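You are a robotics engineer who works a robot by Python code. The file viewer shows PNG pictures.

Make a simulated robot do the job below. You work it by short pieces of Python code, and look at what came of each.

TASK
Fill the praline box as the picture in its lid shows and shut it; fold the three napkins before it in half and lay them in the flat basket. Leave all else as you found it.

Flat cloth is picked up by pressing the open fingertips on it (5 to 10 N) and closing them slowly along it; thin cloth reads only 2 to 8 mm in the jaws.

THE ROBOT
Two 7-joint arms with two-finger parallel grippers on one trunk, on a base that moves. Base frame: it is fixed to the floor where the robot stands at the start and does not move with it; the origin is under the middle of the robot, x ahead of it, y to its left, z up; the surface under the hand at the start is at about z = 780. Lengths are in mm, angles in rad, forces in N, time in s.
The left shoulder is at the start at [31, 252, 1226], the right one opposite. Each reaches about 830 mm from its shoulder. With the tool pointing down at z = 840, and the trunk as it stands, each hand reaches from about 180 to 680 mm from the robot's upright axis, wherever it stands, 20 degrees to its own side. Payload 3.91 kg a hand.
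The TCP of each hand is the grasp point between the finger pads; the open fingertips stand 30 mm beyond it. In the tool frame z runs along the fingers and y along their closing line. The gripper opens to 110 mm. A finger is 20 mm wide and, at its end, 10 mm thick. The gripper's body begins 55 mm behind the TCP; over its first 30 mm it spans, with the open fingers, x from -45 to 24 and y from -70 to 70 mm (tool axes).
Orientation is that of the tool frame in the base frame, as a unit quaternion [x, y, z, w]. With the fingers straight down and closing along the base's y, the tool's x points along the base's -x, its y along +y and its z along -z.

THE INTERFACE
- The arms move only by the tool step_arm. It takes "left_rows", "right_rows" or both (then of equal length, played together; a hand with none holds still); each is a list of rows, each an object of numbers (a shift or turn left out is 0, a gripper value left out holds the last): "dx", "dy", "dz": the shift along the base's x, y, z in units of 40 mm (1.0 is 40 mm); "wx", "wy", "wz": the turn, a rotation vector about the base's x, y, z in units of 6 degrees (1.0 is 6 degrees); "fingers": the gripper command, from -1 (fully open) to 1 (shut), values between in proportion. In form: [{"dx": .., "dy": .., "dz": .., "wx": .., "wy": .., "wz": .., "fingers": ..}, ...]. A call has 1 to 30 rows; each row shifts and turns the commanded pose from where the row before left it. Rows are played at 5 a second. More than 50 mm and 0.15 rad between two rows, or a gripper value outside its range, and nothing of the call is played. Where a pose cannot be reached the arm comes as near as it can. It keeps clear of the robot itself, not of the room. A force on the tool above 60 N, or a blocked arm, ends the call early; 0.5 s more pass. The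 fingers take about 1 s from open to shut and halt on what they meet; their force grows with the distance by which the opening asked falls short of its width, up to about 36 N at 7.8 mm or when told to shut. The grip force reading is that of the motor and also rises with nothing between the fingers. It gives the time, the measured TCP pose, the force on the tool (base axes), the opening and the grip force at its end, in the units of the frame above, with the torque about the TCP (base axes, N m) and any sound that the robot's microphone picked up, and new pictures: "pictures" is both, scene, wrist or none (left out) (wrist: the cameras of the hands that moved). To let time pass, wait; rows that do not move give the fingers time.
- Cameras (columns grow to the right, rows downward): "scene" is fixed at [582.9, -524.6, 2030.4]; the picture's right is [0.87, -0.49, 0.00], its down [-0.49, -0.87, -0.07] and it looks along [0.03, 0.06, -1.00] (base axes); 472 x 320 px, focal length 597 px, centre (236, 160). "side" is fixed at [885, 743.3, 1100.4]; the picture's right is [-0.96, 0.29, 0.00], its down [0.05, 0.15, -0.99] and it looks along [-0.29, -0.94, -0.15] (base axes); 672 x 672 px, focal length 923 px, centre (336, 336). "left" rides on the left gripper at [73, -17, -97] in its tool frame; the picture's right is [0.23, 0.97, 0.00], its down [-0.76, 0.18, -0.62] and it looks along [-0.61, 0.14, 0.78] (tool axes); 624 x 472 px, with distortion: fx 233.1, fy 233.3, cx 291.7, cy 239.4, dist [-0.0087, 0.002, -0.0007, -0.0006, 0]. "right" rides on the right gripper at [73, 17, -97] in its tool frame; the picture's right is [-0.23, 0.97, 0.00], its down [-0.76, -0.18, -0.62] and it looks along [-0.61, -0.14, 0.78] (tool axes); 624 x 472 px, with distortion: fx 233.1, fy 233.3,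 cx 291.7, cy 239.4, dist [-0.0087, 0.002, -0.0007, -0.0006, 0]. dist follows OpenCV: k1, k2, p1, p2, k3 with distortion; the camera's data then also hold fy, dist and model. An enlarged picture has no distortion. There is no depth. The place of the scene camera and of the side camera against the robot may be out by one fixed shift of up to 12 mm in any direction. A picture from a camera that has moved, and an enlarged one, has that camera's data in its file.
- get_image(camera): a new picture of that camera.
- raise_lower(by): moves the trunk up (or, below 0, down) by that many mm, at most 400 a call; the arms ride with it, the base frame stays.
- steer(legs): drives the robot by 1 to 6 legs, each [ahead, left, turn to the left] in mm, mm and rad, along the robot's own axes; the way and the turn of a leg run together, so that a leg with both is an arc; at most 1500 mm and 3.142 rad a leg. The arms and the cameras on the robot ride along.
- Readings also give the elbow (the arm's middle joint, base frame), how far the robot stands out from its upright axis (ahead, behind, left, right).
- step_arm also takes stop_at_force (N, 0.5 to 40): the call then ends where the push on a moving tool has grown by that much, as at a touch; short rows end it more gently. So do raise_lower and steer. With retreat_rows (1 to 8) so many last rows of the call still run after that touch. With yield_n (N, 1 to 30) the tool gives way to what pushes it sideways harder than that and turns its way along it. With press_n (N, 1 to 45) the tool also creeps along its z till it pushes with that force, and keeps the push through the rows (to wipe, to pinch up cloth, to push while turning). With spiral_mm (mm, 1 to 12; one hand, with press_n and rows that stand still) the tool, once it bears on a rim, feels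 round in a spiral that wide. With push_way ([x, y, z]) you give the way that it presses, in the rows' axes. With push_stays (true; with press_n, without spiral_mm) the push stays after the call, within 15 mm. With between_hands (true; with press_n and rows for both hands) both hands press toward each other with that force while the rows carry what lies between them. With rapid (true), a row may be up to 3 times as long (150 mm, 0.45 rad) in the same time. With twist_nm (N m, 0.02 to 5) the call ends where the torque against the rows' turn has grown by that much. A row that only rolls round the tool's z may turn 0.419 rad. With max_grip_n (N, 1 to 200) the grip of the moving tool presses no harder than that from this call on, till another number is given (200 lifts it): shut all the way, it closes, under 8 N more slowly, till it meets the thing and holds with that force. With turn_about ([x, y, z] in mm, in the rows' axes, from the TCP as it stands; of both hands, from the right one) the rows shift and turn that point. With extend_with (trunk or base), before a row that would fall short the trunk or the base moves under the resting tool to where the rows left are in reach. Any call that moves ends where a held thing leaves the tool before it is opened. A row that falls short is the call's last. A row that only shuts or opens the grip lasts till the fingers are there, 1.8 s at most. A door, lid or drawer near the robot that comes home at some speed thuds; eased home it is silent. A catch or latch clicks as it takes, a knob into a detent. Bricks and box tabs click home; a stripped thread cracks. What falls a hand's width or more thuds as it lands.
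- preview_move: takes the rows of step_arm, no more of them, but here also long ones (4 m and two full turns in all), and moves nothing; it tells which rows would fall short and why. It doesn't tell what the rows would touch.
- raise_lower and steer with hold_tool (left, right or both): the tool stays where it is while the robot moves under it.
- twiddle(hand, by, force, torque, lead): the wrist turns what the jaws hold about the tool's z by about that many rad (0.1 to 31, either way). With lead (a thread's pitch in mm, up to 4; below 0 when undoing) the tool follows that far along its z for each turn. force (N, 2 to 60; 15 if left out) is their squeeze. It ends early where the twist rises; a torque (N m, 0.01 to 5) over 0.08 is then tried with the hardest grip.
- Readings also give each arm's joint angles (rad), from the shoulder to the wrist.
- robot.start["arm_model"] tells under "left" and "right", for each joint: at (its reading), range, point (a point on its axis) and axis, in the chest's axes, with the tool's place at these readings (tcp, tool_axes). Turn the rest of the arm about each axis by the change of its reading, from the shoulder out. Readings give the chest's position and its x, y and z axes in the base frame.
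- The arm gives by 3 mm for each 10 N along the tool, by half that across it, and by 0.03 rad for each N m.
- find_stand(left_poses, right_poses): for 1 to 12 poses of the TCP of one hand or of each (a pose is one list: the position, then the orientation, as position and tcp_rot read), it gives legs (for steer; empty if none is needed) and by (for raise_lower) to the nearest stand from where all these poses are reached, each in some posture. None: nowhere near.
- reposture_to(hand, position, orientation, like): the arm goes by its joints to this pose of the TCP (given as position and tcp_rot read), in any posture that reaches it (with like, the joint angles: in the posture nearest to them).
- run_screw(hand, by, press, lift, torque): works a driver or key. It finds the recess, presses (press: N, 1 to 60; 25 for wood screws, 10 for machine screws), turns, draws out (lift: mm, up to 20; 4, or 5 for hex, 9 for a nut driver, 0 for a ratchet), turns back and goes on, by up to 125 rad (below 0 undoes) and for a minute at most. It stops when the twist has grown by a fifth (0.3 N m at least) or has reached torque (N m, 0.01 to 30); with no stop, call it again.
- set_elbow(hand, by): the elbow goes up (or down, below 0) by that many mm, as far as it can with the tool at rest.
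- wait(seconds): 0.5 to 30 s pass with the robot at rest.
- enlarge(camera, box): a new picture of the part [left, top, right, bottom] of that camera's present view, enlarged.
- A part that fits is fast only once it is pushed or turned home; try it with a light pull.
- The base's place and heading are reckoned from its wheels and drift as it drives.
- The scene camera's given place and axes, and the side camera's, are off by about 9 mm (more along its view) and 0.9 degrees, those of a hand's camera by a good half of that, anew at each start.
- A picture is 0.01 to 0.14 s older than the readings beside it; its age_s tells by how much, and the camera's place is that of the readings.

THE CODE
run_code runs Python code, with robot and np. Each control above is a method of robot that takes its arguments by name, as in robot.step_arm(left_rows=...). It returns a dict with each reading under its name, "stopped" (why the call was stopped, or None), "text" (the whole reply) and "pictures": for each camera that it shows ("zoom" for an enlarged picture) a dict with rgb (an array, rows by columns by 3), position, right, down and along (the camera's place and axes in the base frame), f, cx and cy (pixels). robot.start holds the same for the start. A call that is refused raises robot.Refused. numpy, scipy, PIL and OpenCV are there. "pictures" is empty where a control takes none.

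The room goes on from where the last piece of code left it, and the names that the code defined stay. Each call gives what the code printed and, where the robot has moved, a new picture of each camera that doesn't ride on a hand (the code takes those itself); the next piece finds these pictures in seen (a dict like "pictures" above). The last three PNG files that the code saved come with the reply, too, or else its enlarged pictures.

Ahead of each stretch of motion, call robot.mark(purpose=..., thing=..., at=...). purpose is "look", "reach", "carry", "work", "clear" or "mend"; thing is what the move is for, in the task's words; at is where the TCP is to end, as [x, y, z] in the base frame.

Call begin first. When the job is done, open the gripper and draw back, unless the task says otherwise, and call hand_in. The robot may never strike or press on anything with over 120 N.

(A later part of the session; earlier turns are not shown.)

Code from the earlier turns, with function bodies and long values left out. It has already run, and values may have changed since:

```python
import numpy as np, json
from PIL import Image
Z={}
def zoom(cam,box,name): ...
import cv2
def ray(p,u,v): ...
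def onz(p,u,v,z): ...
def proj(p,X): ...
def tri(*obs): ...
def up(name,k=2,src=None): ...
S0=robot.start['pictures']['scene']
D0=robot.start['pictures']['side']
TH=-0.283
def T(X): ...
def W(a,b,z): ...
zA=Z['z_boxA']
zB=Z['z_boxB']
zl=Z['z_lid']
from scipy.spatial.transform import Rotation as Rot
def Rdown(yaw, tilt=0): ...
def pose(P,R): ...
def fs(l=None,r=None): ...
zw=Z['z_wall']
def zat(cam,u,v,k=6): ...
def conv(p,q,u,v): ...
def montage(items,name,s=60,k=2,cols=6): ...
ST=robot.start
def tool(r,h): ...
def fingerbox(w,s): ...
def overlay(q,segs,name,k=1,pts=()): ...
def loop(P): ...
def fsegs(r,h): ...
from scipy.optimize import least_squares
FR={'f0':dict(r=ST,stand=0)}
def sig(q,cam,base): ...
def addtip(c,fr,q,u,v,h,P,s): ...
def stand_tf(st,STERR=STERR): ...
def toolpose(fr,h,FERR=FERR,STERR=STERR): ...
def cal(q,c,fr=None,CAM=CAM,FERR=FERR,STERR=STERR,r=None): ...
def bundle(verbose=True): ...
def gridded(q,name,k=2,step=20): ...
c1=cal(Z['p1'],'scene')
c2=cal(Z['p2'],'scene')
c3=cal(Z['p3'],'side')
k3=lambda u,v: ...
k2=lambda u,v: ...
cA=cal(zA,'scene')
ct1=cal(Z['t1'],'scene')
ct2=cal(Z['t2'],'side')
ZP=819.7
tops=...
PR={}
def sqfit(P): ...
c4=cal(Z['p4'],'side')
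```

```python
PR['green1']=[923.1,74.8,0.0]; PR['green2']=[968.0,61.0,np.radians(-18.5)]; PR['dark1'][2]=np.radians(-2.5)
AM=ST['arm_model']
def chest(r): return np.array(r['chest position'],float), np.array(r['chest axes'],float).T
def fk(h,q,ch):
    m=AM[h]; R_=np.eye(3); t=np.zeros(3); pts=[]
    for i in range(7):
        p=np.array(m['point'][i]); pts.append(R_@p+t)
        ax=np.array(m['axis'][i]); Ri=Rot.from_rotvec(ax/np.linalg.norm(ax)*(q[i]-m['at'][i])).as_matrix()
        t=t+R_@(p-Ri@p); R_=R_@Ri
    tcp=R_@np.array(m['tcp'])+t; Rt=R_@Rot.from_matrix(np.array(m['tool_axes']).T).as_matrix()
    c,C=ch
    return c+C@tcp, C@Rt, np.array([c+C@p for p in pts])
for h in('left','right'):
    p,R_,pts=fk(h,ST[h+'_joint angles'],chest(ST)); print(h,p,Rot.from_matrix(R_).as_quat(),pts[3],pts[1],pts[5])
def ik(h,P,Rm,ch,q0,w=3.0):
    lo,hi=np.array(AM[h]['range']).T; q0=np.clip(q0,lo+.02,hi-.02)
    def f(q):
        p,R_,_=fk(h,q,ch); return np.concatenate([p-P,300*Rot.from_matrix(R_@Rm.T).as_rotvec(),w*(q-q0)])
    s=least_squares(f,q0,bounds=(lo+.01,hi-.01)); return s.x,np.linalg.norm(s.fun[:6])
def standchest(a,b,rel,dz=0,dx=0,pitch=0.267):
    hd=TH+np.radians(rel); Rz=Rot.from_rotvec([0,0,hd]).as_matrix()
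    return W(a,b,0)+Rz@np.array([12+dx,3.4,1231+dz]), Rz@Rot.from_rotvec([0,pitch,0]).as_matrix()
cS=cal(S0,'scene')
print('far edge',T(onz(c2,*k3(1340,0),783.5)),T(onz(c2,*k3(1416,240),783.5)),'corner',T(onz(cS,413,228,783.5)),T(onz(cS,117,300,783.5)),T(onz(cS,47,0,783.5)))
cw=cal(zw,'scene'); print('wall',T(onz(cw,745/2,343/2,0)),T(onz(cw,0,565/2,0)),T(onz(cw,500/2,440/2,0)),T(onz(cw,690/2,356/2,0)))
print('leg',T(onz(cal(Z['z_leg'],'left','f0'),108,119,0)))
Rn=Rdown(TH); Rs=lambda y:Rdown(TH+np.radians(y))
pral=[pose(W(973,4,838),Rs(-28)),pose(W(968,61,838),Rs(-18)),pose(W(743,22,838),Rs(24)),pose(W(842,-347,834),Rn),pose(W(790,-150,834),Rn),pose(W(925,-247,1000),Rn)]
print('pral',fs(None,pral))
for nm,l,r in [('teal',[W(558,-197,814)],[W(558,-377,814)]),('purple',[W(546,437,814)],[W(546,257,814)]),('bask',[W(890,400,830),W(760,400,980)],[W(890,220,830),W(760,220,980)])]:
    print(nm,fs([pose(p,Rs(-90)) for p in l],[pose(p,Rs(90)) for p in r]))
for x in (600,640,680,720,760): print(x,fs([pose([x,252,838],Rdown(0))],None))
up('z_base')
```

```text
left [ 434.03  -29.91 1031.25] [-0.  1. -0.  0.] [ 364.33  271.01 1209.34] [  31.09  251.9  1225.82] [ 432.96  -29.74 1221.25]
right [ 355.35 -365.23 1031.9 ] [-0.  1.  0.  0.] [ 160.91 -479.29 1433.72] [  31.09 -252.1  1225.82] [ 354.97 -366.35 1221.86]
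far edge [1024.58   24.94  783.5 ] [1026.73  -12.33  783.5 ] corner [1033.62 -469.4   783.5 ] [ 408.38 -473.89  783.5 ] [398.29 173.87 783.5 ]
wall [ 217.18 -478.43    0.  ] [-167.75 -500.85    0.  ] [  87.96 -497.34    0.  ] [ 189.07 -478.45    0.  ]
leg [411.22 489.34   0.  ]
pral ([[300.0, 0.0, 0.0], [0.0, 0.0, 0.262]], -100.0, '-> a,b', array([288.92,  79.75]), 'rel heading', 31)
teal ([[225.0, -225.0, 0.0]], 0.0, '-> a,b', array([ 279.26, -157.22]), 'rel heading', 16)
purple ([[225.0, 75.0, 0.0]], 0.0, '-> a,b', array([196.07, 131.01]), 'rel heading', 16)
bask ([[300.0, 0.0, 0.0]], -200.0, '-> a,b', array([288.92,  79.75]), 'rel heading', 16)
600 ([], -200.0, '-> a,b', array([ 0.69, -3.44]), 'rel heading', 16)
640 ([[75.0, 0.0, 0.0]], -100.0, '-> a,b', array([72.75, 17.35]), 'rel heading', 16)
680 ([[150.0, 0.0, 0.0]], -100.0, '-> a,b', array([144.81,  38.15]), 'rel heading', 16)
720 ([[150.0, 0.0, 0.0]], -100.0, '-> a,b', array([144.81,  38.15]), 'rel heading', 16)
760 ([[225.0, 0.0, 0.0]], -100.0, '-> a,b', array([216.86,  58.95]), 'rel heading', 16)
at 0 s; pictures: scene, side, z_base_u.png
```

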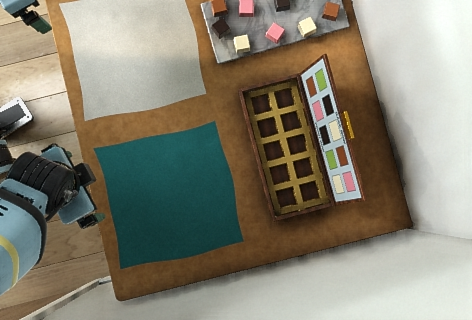

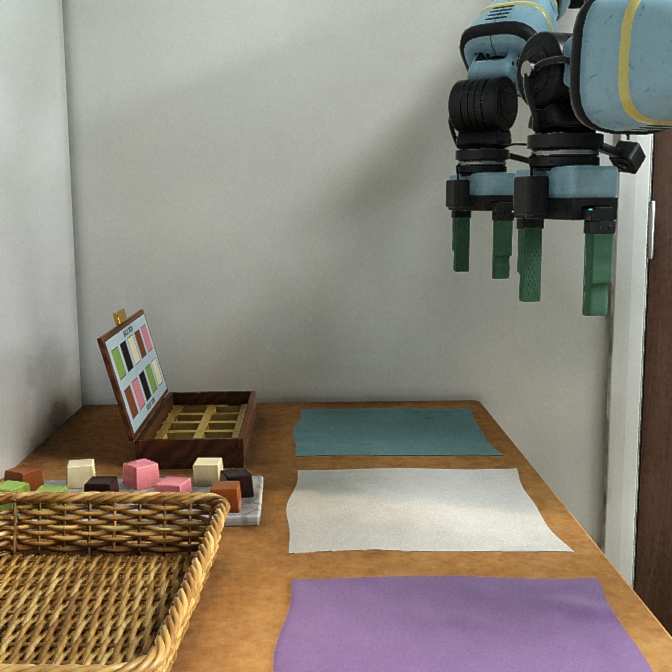

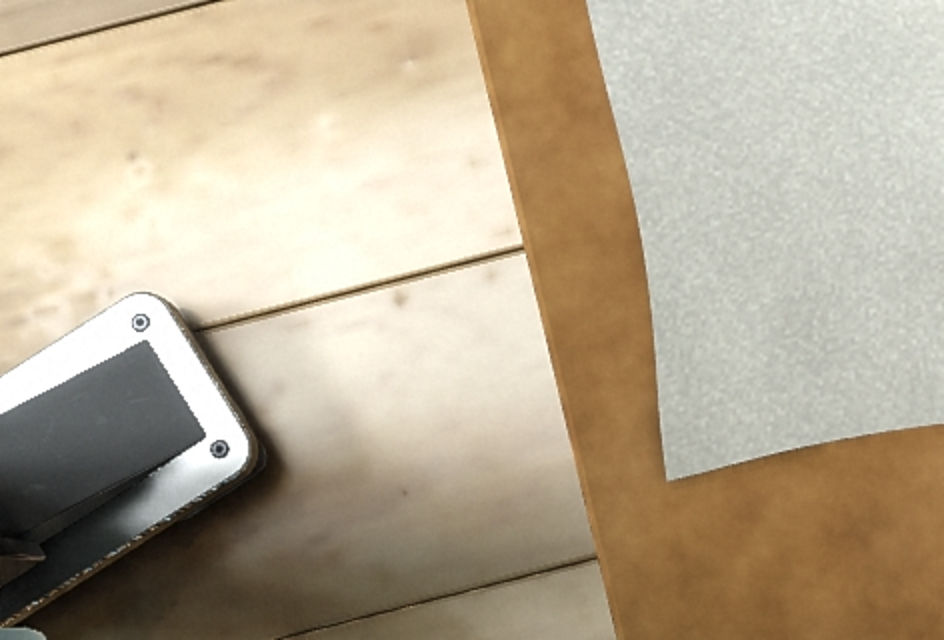

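```python
cD=cal(D0,'side')
def hline(q,u,v): 
    o,d=ray(q,u,v); return T(o)[:2],T(d)[:2]
o1,d1=hline(cS,470,237.5);o2,d2=hline(cD,77,330)
t=np.linalg.solve(np.array([d1,-d2]).T,o2-o1); print('room corner',o1+t[0]*d1)
q_now=np.array(ST['right_joint angles'])
targets={'brown2':(W(973,4,838),-28),'green2':(W(968,61,838),-18),'green1':(W(923,75,838),0),'dark2':(W(743,22,838),24),'pink2':(W(851,-13,838),43),'cellfar':(W(842,-347,834),1),'cellnear':(W(790,-150,834),1),'tab':(W(925,-247,985),1)}
qn=np.array([1.6,0.5,-1.5,1.2,1.5,-1.4,0.0])
for stand in [(330,130,16),(350,150,16)]:
  for dz in(-100,):
    ch=standchest(*stand,dz=dz); print(stand,dz)
    for n,(P,y) in targets.items():
        best=[]
        for seed in ([1.6,0.5,1.5,1.2,-1.5,-1.4,0],[1.6,0.5,-1.5,1.2,1.5,-1.4,0],q_now):
            q,e=ik('right',P,Rs(y).as_matrix(),ch,np.array(seed)); _,_,pts=fk('right',q,ch)
            print('  ',n,q,round(e,1),T(pts[3]).round())
```

```text
room corner [1040.56 -473.17]
(330, 130, 16) -100
   brown2 [ 1.98 -0.39  2.18  1.2  -1.93 -1.11  0.09] 0.2 [ 704.   87. 1154.]
   brown2 [ 1.61  0.66 -1.48  1.2   1.42 -1.46  1.3 ] 0.1 [ 743. -198. 1065.]
   brown2 [-1.14  2.56  0.93  1.22  1.91 -1.11  1.28] 3.8 [ 752. -178. 1155.]
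   green2 [ 2.07 -0.39  2.42  1.14 -2.16 -1.02  0.11] 0.2 [ 699.   90. 1175.]
   green2 [ 1.62  0.53 -1.49  1.14  1.41 -1.47  1.2 ] 0.1 [ 752. -157. 1064.]
   green2 [-1.14  2.56  1.01  1.34  1.83 -1.1   1.25] 32.4 [ 752. -177. 1157.]
   green1 [ 2.15 -0.39  2.56  1.26 -2.22 -0.96 -0.21] 23.2 [ 693.   92. 1197.]
   green1 [ 1.61  0.59 -1.5   1.37  1.4  -1.48  1.06] 0.1 [ 748. -177. 1061.]
   green1 [-1.14  2.56  1.03  1.47  1.77 -1.11  1.08] 18.9 [ 752. -177. 1157.]
   dark2 [ 2.34 -0.39  2.56  2.08 -1.69 -0.87 -1.53] 95.2 [ 674.   86. 1254.]
   dark2 [ 1.5   0.93 -1.51  2.17  1.29 -1.51  1.1 ] 0.1 [ 700. -282. 1054.]
   dark2 [-0.77  2.56  0.56  2.17  1.59 -0.77  1.21] 0.1 [ 725. -193. 1249.]
   pink2 [ 2.29 -0.39  2.56  1.76 -1.96 -0.8  -1.46] 21.9 [ 680.   88. 1240.]
   pink2 [ 1.58  0.93 -1.53  1.81  1.38 -1.45  0.42] 0.1 [ 704. -281. 1071.]
   pink2 [-0.78  2.56  0.47  1.81  1.94 -0.75  0.35] 0.1 [ 726. -195. 1244.]
   cellfar [ 1.53  0.04  1.56  1.59 -1.26 -1.6  -1.36] 0.1 [ 744.  -54. 1025.]
   cellfar [ 1.53  1.55 -1.56  1.59  1.56 -1.27  0.3 ] 0.1 [ 554. -410. 1115.]
   cellfar [-0.3   1.98 -0.17  1.59  2.02 -0.85  0.19] 0.1 [ 603. -370. 1218.]
   cellnear [ 2.13 -0.39  2.24  2.07 -1.56 -0.96 -1.33] 0.2 [ 696.   86. 1200.]
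   cellnear [ 1.51  1.38 -1.54  2.07  1.38 -1.35  0.98] 0.1 [ 603. -384. 1097.]
   cellnear [-0.48  2.42 -0.03  2.07  1.88 -0.51  0.92] 0.0 [ 673. -260. 1288.]
   tab [ 1.85 -0.12  1.44  1.45 -1.57 -1.71 -1.06] 0.1 [ 747.    2. 1134.]
   tab [ 1.81  1.25 -1.38  1.45  1.54 -1.73  0.45] 0.0 [ 641. -358. 1127.]
   tab [-0.35  2.26  0.14  1.45  2.26 -1.14  0.26] 0.1 [ 642. -303. 1285.]
(350, 150, 16) -100
   brown2 [ 2.05 -0.39  2.26  1.33 -1.95 -1.05 -0.  ] 0.1 [ 721.  108. 1173.]
   brown2 [ 1.59  0.75 -1.47  1.33  1.41 -1.46  1.35] 0.1 [ 752. -208. 1065.]
   brown2 [-1.02  2.56  0.72  1.34  2.03 -0.99  1.27] 0.2 [ 767. -163. 1185.]
   green2 [ 2.14 -0.39  2.49  1.29 -2.17 -0.94  0.03] 0.2 [ 714.  110. 1196.]
   green2 [ 1.61  0.63 -1.48  1.29  1.4  -1.47  1.26] 0.1 [ 765. -169. 1063.]
   green2 [-1.14  2.56  0.99  1.35  1.83 -1.11  1.26] 9.9 [ 772. -157. 1156.]
   green1 [ 2.18 -0.39  2.56  1.39 -2.16 -0.92 -0.33] 29.0 [ 710.  111. 1209.]
   green1 [ 1.59  0.68 -1.49  1.5   1.39 -1.48  1.1 ] 0.1 [ 759. -185. 1061.]
   green1 [-1.12  2.56  0.97  1.5   1.78 -1.09  1.1 ] 0.2 [ 772. -158. 1163.]
   dark2 [ 2.36 -0.39  2.56  2.2  -1.6  -0.84 -1.68] 86.0 [ 692.  106. 1260.]
   dark2 [ 1.48  1.01 -1.51  2.26  1.27 -1.5   1.12] 0.1 [ 705. -283. 1057.]
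   dark2 [-0.71  2.56  0.46  2.27  1.53 -0.7   1.27] 0.1 [ 737. -178. 1263.]
   pink2 [ 2.31 -0.39  2.56  1.87 -1.89 -0.77 -1.58] 18.2 [ 697.  107. 1248.]
   pink2 [ 1.57  1.01 -1.53  1.91  1.37 -1.44  0.43] 0.1 [ 709. -283. 1073.]
   pink2 [-0.71  2.56  0.36  1.91  1.93 -0.67  0.36] 0.0 [ 737. -180. 1262.]
   cellfar [ 1.51  0.08  1.57  1.62 -1.25 -1.61 -1.42] 0.1 [ 764.  -48. 1020.]
   cellfar [ 1.53  1.62 -1.58  1.62  1.57 -1.25  0.26] 0.1 [ 553. -398. 1121.]
   cellfar [-0.16  1.97 -0.34  1.62  2.03 -0.82  0.14] 0.1 [ 607. -358. 1224.]
   cellnear [ 2.07 -0.39  2.16  2.13 -1.49 -1.04 -1.43] 0.2 [ 720.  106. 1182.]
   cellnear [ 1.51  1.46 -1.56  2.13  1.37 -1.32  0.95] 0.1 [ 599. -378. 1105.]
   cellnear [-0.41  2.36 -0.11  2.13  1.79 -0.51  0.95] 0.1 [ 678. -261. 1289.]
   tab [ 1.85 -0.1   1.44  1.51 -1.58 -1.7  -1.15] 0.1 [ 769.   16. 1134.]
   tab [ 1.79  1.33 -1.37  1.51  1.55 -1.73  0.44] 0.0 [ 640. -355. 1127.]
   tab [-0.25  2.21  0.06  1.51  2.22 -1.14  0.25] 0.1 [ 642. -301. 1286.]
at 0 s; pictures: none, as the robot has not moved
```

```python
ch=standchest(340,165,16)
p0,R0m,_=fk('right',q_now,ch); print('right at stand',T(p0),'left',T(fk('left',ST['left_joint angles'],ch)[0]))
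for tgt,y in [((780,-20,1030),0),((760,-60,1030),0),((780,-20,1030),16),((740,0,1000),0)]:
  for seed in ([1.6,0.9,-1.5,1.9,1.4,-1.5,1.0],[1.3,0.8,-1.2,1.9,1.4,-1.8,1.0],[2.2,0.9,-2.0,1.9,1.4,-1.1,1.0]):
    q1,e=ik('right',W(*tgt),Rs(y).as_matrix(),ch,np.array(seed))
    tr=[fk('right',q_now+(q1-q_now)*s,ch) for s in np.linspace(0,1,21)]
    P=np.array([T(t[0]) for t in tr]); E=np.array([T(t[2][3]) for t in tr])
    tilt=max(np.degrees(np.arccos(-t[1][2,2])) for t in tr)
    print(tgt,y,q1,round(e,1),'tcp range',P.min(0).round(),P.max(0).round(),'elbow bmin',E[:,1].min().round(),'tilt',round(tilt))
for l,r in [([W(960,440,830)],[W(960,-400,830)]),([W(960,-350,830)],None),(None,[W(960,450,830)]),([W(970,330,830)],[W(970,0,815)])]:
    print(fs([pose(p,Rn) for p in l] if l else None,[pose(p,Rn) for p in r] if r else None))
def sq(a,b,y,hx,hy=None):
    hy=hy or hx; c,s=np.cos(y),np.sin(y); return np.array([[a+c*x-s*v,b+s*x+c*v] for x,v in((-hx,-hy),(hx,-hy),(hx,hy),(-hx,hy))])
def pdist(P,Q):
    def d(P,Q):
        pts=np.concatenate([np.linspace(P[i],P[(i+1)%4],12) for i in range(4)])
        return min(-cv2.pointPolygonTest(Q.astype(np.float32),(float(x),float(y)),True) for x,y in pts)
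    return min(d(P,Q),d(Q,P))
def room(n,y,others,op=42):
    a,b,_=PR[n]; out=(999,None)
    for s in(1,-1):
        o=s*(op/2+5); F=sq(a-np.sin(y)*o,b+np.cos(y)*o,y,10,5)
        for m in others:
            if m!=n:
                dd=pdist(F,sq(*PR[m],14.3))
                if dd<out[0]: out=(round(dd,1),m)
    return out
for n in PR:
    y=PR[n][2]; y2=y-np.sign(y)*np.pi/2 if y else np.pi/2
    print(n,round(np.degrees(y)),room(n,y,PR),'|',round(np.degrees(y2)),room(n,y2,PR))
```

```text
right at stand [ 781.54  -84.7  1031.89] left [ 764.74  259.32 1031.26]
(780, -20, 1030) 0 [ 1.69  1.18 -1.42  2.2   1.53 -1.61  1.3 ] 0.0 tcp range [ 752. -175. 1002.] [ 783.  -20. 1049.] elbow bmin -384.0 tilt 13
(780, -20, 1030) 0 [ 1.36  1.13 -1.04  2.2   1.47 -1.77  1.29] 0.0 tcp range [ 754. -165. 1005.] [ 782.  -20. 1046.] elbow bmin -381.0 tilt 9
(780, -20, 1030) 0 [ 2.26  1.13 -2.08  2.2   1.64 -1.37  1.29] 0.0 tcp range [ 750. -182.  991.] [ 784.  -18. 1051.] elbow bmin -388.0 tilt 23
(760, -60, 1030) 0 [ 1.68  1.33 -1.42  2.28  1.54 -1.59  1.23] 0.0 tcp range [ 739. -179. 1011.] [ 782.  -60. 1052.] elbow bmin -386.0 tilt 10
(760, -60, 1030) 0 [ 1.34  1.3  -1.04  2.28  1.51 -1.69  1.23] 0.0 tcp range [ 742. -168. 1015.] [ 782.  -60. 1049.] elbow bmin -382.0 tilt 7
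(760, -60, 1030) 0 [ 2.27  1.3  -2.07  2.28  1.6  -1.44  1.23] 0.0 tcp range [ 735. -191.  999.] [ 782.  -59. 1055.] elbow bmin -391.0 tilt 18
(780, -20, 1030) 16 [ 1.69  1.18 -1.42  2.2   1.53 -1.61  1.02] 0.0 tcp range [ 752. -175. 1002.] [ 783.  -20. 1049.] elbow bmin -384.0 tilt 13
(780, -20, 1030) 16 [ 1.37  1.13 -1.04  2.2   1.47 -1.76  1.01] 0.0 tcp range [ 754. -165. 1005.] [ 782.  -20. 1046.] elbow bmin -381.0 tilt 10
(780, -20, 1030) 16 [ 2.25  1.14 -2.07  2.2   1.64 -1.37  1.01] 0.0 tcp range [ 750. -182.  992.] [ 784.  -18. 1051.] elbow bmin -388.0 tilt 22
(740, 0, 1000) 0 [ 1.63  1.15 -1.46  2.32  1.45 -1.57  1.45] 0.0 tcp range [ 728. -167.  981.] [ 782.   -0. 1042.] elbow bmin -384.0 tilt 13
(740, 0, 1000) 0 [ 1.29  1.1  -1.08  2.32  1.39 -1.73  1.42] 0.0 tcp range [ 728. -158.  982.] [ 782.    0. 1039.] elbow bmin -381.0 tilt 10
(740, 0, 1000) 0 [ 2.2   1.09 -2.11  2.32  1.54 -1.3   1.47] 0.0 tcp range [ 724. -173.  976.] [ 782.    3. 1045.] elbow bmin -388.0 tilt 23
([[375.0, -75.0, 0.0], [0.0, 0.0, -0.262]], -100.0, '-> a,b', array([381.78,  28.49]), 'rel heading', 1)
([[150.0, -150.0, 0.0], [0.0, 0.0, -1.571]], -300.0, '-> a,b', array([ 186.4 , -105.96]), 'rel heading', -74)
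([[225.0, 150.0, 0.0], [0.0, 0.0, 1.047]], -200.0, '-> a,b', array([175.27, 203.07]), 'rel heading', 76)
([[375.0, -75.0, 0.0], [0.0, 0.0, -0.262]], -100.0, '-> a,b', array([381.78,  28.49]), 'rel heading', 1)
dark2 24 (-3.7, 'brown1') | -66 (7.8, 'brown1')
white1 -2 (8.1, 'dark2') | 88 (15.8, 'dark2')
pink2 43 (25.5, 'white2') | -47 (16.6, 'dark1')
white2 13 (20.4, 'dark1') | -77 (7.7, 'brown2')
brown2 -28 (7.0, 'green2') | 62 (15.8, 'white2')
brown1 0 (-4.9, 'dark2') | 90 (9.6, 'pink1')
pink1 -13 (26.4, 'dark2') | 77 (8.1, 'brown1')
dark1 -2 (17.6, 'pink2') | 88 (6.1, 'green1')
green1 0 (16.8, 'green2') | 90 (0.1, 'green2')
green2 -18 (5.0, 'brown2') | 72 (-1.4, 'green1')
at 0 s; pictures: scene, side
```

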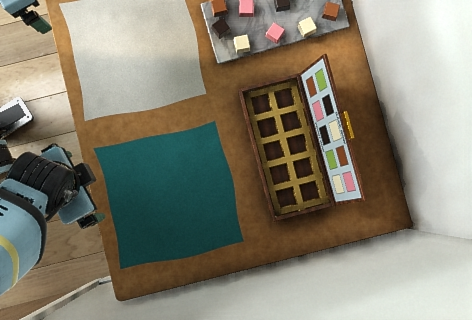

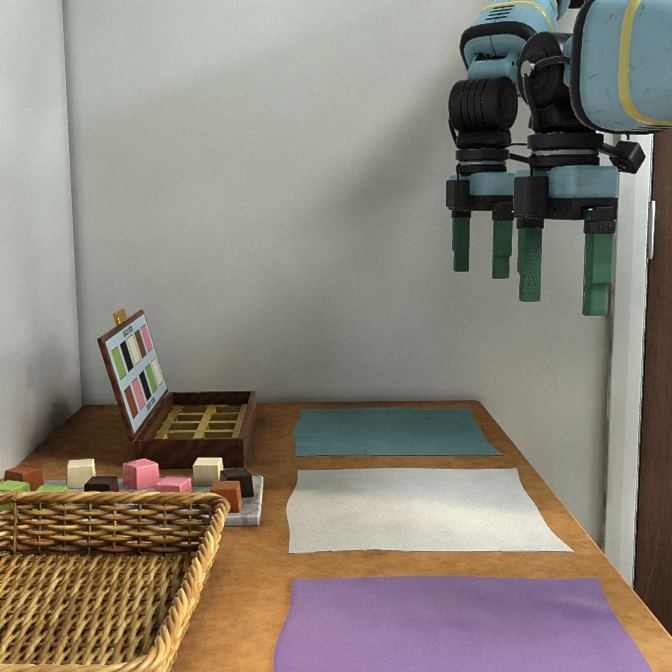

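```python
g=W(325,165,0); d=g[:2]-np.array([-0.3,-3.5]); d=Rot.from_rotvec([0,0,0.002]).as_matrix()[:2,:2]@d
robot.mark(purpose='reach',thing='pralines',at=[float(x) for x in np.array(ST['right_position'])+[d[0],d[1],0]])
r=robot.steer(legs=[[float(d[0]),float(d[1]),0.0]]); print(r['text']); CUR=r
def shot(cam): return robot.get_image(camera=cam)['pictures'][cam]
L1=shot('left');R1=shot('right'); FR['f1']=dict(r=r,stand=1)
Image.fromarray(L1['rgb']).save('L1.png');Image.fromarray(R1['rgb']).save('R1.png')
```

```text
time: 2.8
left_position: [794.6, 37.6, 1030.6]
left_tcp_rot: [-0.003, 1.0, -0.001, 0.002]
left_contact_force: [0.2, 0.4, 0.0]
left_moment: [-0.06, 0.01, 0.02]
left_gripper_width: 109.9
left_gripper_force: 0.1
left_joint angles: [1.784, 0.147, -1.52, 1.593, 1.513, -1.613, 1.452]
left_elbow: [724.9, 339.0, 1209.2]
right_position: [716.3, -296.8, 1031.9]
right_tcp_rot: [-0.003, 1.0, 0.004, 0.001]
right_contact_force: [0.3, -0.1, 0.4]
right_moment: [0.01, 0.02, 0.01]
right_gripper_width: 109.9
right_gripper_force: 0.0
right_joint angles: [-0.168, 2.388, 0.026, 2.204, 2.011, -0.764, 0.639]
right_elbow: [521.1, -411.0, 1434.0]
trunk travel left (down, up): [-479.0, 35.0]
robot x, y, heading: [361.3, 70.8, -0.003]
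stands out: [480.0, 280.0, 320.0, 560.0]
chest position: [373.4, 68.2, 1231.0]
chest axes: [[0.9643, -0.0008, -0.2647], [0.0008, 1.0, -0.0001], [0.2647, -0.0001, 0.9643]]
at 3 s; pictures: scene, side, L1.png, R1.png
```

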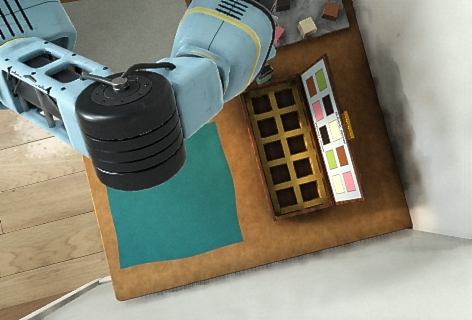

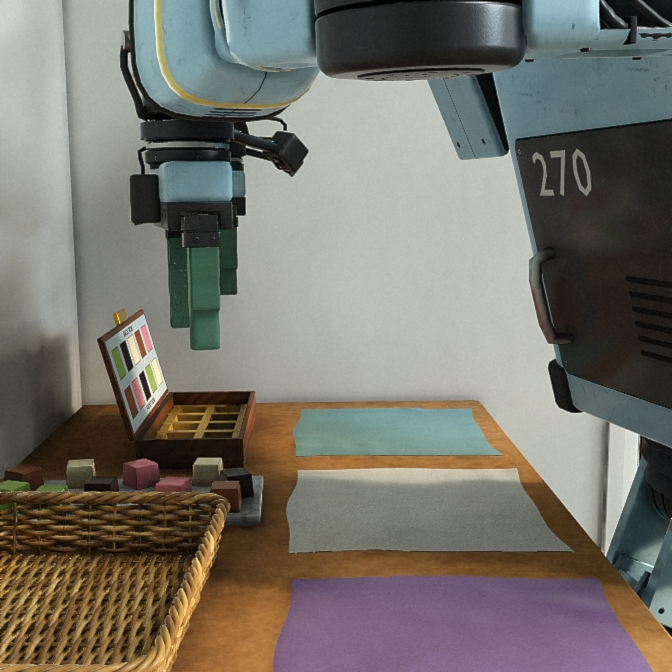

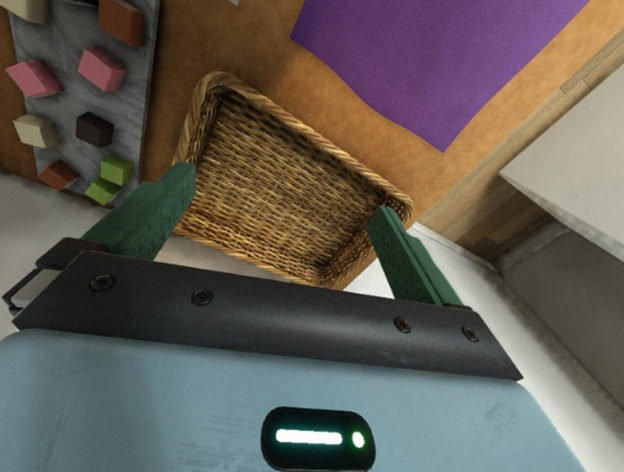

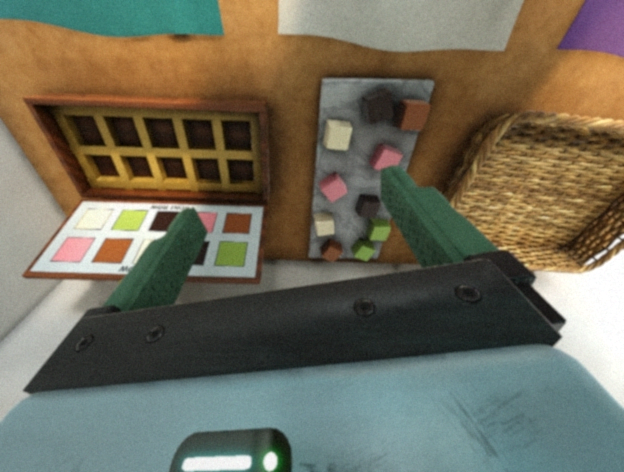

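```python
BY=np.radians(1.3); BC=np.array([815.9,-248.6]); bu=np.array([np.cos(BY),np.sin(BY)]); bv=np.array([-np.sin(BY),np.cos(BY)])
def cellc(row,j): return BC+bu*(24.65 if row=='back' else -24.65)+bv*(2-j)*49.3
def W3(P,z): return [W(a,b,z) for a,b in P]
def prsegs(a,b,y,z=ZP):
    t=W3(sq(a,b,y,13.4),z); f=W3(sq(a,b,y,15),z-25.7); return loop(t)+[(t[i],f[i]) for i in range(4)]
def boxsegs():
    s=loop(W3(sq(*BC,BY,64,138),820))
    for row in('front','back'):
        for j in range(5): s+=loop(W3(sq(*cellc(row,j),BY,18.75),801))
    return s
def worldsegs():
    s=boxsegs()
    for n in PR: s+=prsegs(*PR[n])
    return s
overlay(cal(zA,'scene'),boxsegs(),None,2)
Z['L1a']=robot.enlarge(camera='left',box=[0,0,280,212])['pictures']['zoom']
Z['R1a']=robot.enlarge(camera='right',box=[215,55,495,267])['pictures']['zoom']
Z['R1b']=robot.enlarge(camera='right',box=[10,70,290,282])['pictures']['zoom']
for n,c in(('L1a','left'),('R1a','right'),('R1b','right')): overlay(cal(Z[n],c,'f1'),worldsegs(),n+'.png',2)
```

```text
at 3 s; pictures: L1a.png, R1a.png, R1b.png
```

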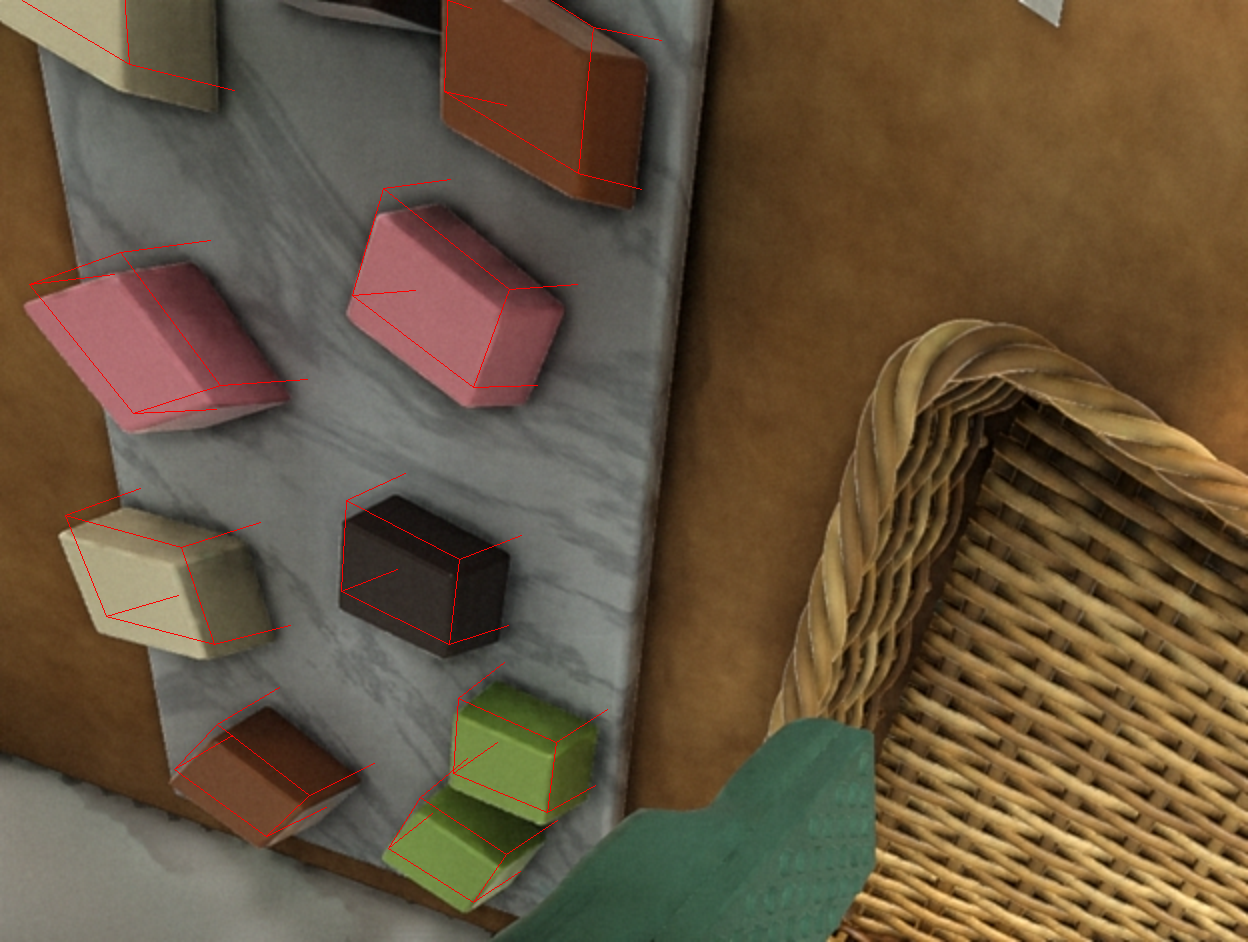

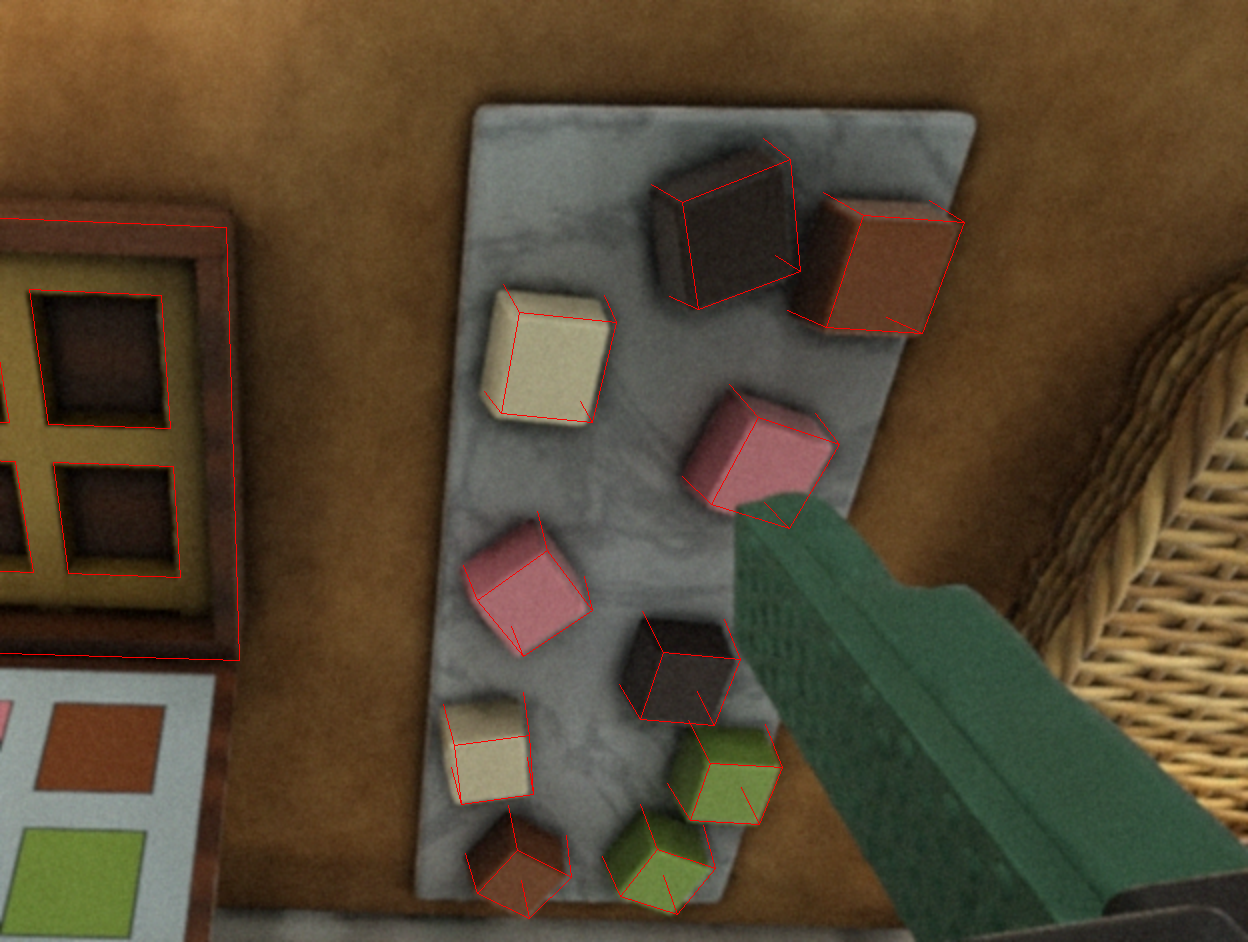

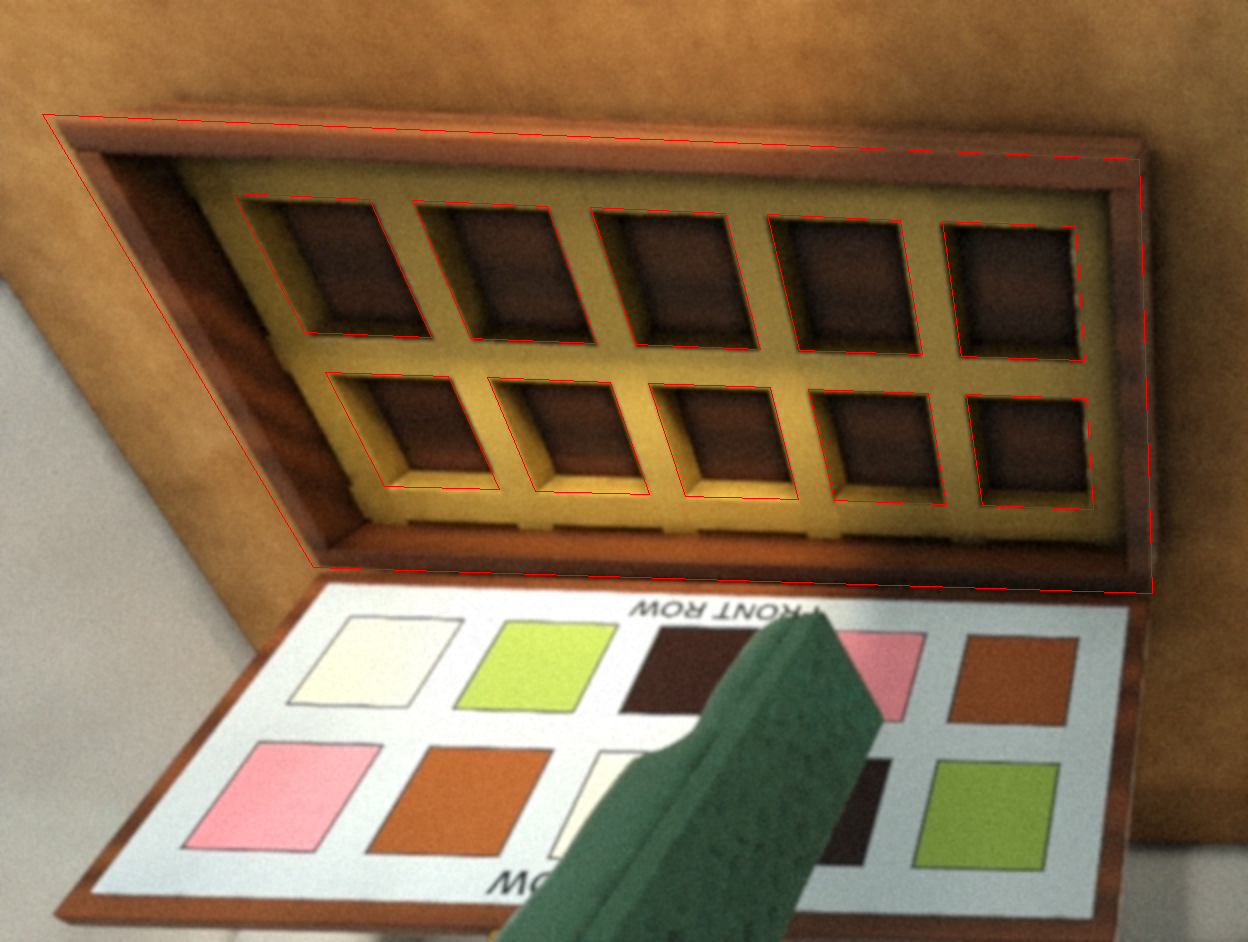

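```python
ch=chest(CUR); q_now=np.array(CUR['right_joint angles'])
Pg=W(798,40,960); Rg=Rs(-13.3)
q1,e=ik('right',Pg,Rg.as_matrix(),ch,np.array([1.3,0.8,-1.2,1.9,1.4,-1.7,1.3]))
tr=[fk('right',q_now+(q1-q_now)*s,ch) for s in np.linspace(0,1,11)]
for t in tr: print(T(t[0]).round(),T(t[2][3]).round(),round(np.degrees(np.arccos(min(1,-t[1][2,2])))))
print(q1,e)
Pm=np.array([T(t[0]) for t in tr]); Em=np.array([T(t[2][3]) for t in tr])
assert Em[:,1].min()>-400 and Pm[:,0].max()<810 and e<1
robot.mark(purpose='reach',thing='pink praline',at=[float(x) for x in Pg])
r=robot.reposture_to(hand='right',position=[float(x) for x in Pg],orientation=[float(x) for x in Rg.as_quat()],like=[float(x) for x in q1]); print(r['text']); CUR=r
FR['f2']=dict(r=r,stand=1)
Z['R2']=robot.enlarge(camera='right',box=[100,40,480,327])['pictures']['zoom']
overlay(cal(Z['R2'],'right','f2'),worldsegs()+fsegs(r,'right'),'R2.png',2)
Z['sf2']=robot.enlarge(camera='side',box=[100,300,340,540])['pictures']['zoom']
overlay(cal(Z['sf2'],'side'),fsegs(r,'right')+fsegs(r,'left'),'sf2.png',2)
```

```text
[ 771.  -85. 1032.] [ 616. -249. 1434.] 1
[ 775. -129. 1038.] [ 585. -295. 1413.] 2
[ 772. -160. 1032.] [ 559. -333. 1381.] 3
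[ 767. -176. 1017.] [ 542. -360. 1339.] 5
[ 763. -176.  996.] [ 536. -376. 1291.] 7
[ 762. -161.  974.] [ 541. -381. 1243.] 9
[ 765. -132.  955.] [ 558. -374. 1199.] 11
[771. -95. 943.] [ 584. -355. 1161.] 11
[780. -51. 939.] [ 617. -327. 1135.] 10
[789.  -5. 945.] [ 654. -291. 1122.] 6
[798.  40. 960.] [ 690. -248. 1123.] 0
[ 1.31  0.91 -1.16  2.02  1.28 -1.69  1.54] 0.01591911826976687
time: 6.7
left_position: [794.3, 37.4, 1031.0]
left_tcp_rot: [-0.003, 1.0, -0.001, 0.003]
left_contact_force: [0.3, 0.0, -0.1]
left_moment: [-0.01, 0.03, 0.02]
left_gripper_width: 109.9
left_gripper_force: 0.0
left_joint angles: [1.785, 0.147, -1.52, 1.595, 1.513, -1.614, 1.454]
left_elbow: [726.1, 339.1, 1208.9]
right_position: [778.0, -184.1, 960.7]
right_tcp_rot: [0.255, 0.967, -0.002, 0.0]
right_contact_force: [0.0, -0.2, 0.2]
right_moment: [0.02, 0.0, 0.0]
right_gripper_width: 109.9
right_gripper_force: 0.1
right_joint angles: [1.292, 0.902, -1.129, 2.014, 1.271, -1.71, 1.531]
right_elbow: [592.9, -428.1, 1118.1]
trunk travel left (down, up): [-479.0, 35.0]
robot x, y, heading: [361.5, 70.8, -0.004]
stands out: [480.0, 280.0, 320.0, 570.0]
chest position: [373.3, 68.2, 1230.5]
chest axes: [[0.964, -0.0009, -0.2658], [0.0009, 1.0, 0.0], [0.2658, -0.0002, 0.964]]
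at 7 s; pictures: scene, side, R2.png, sf2.png
```

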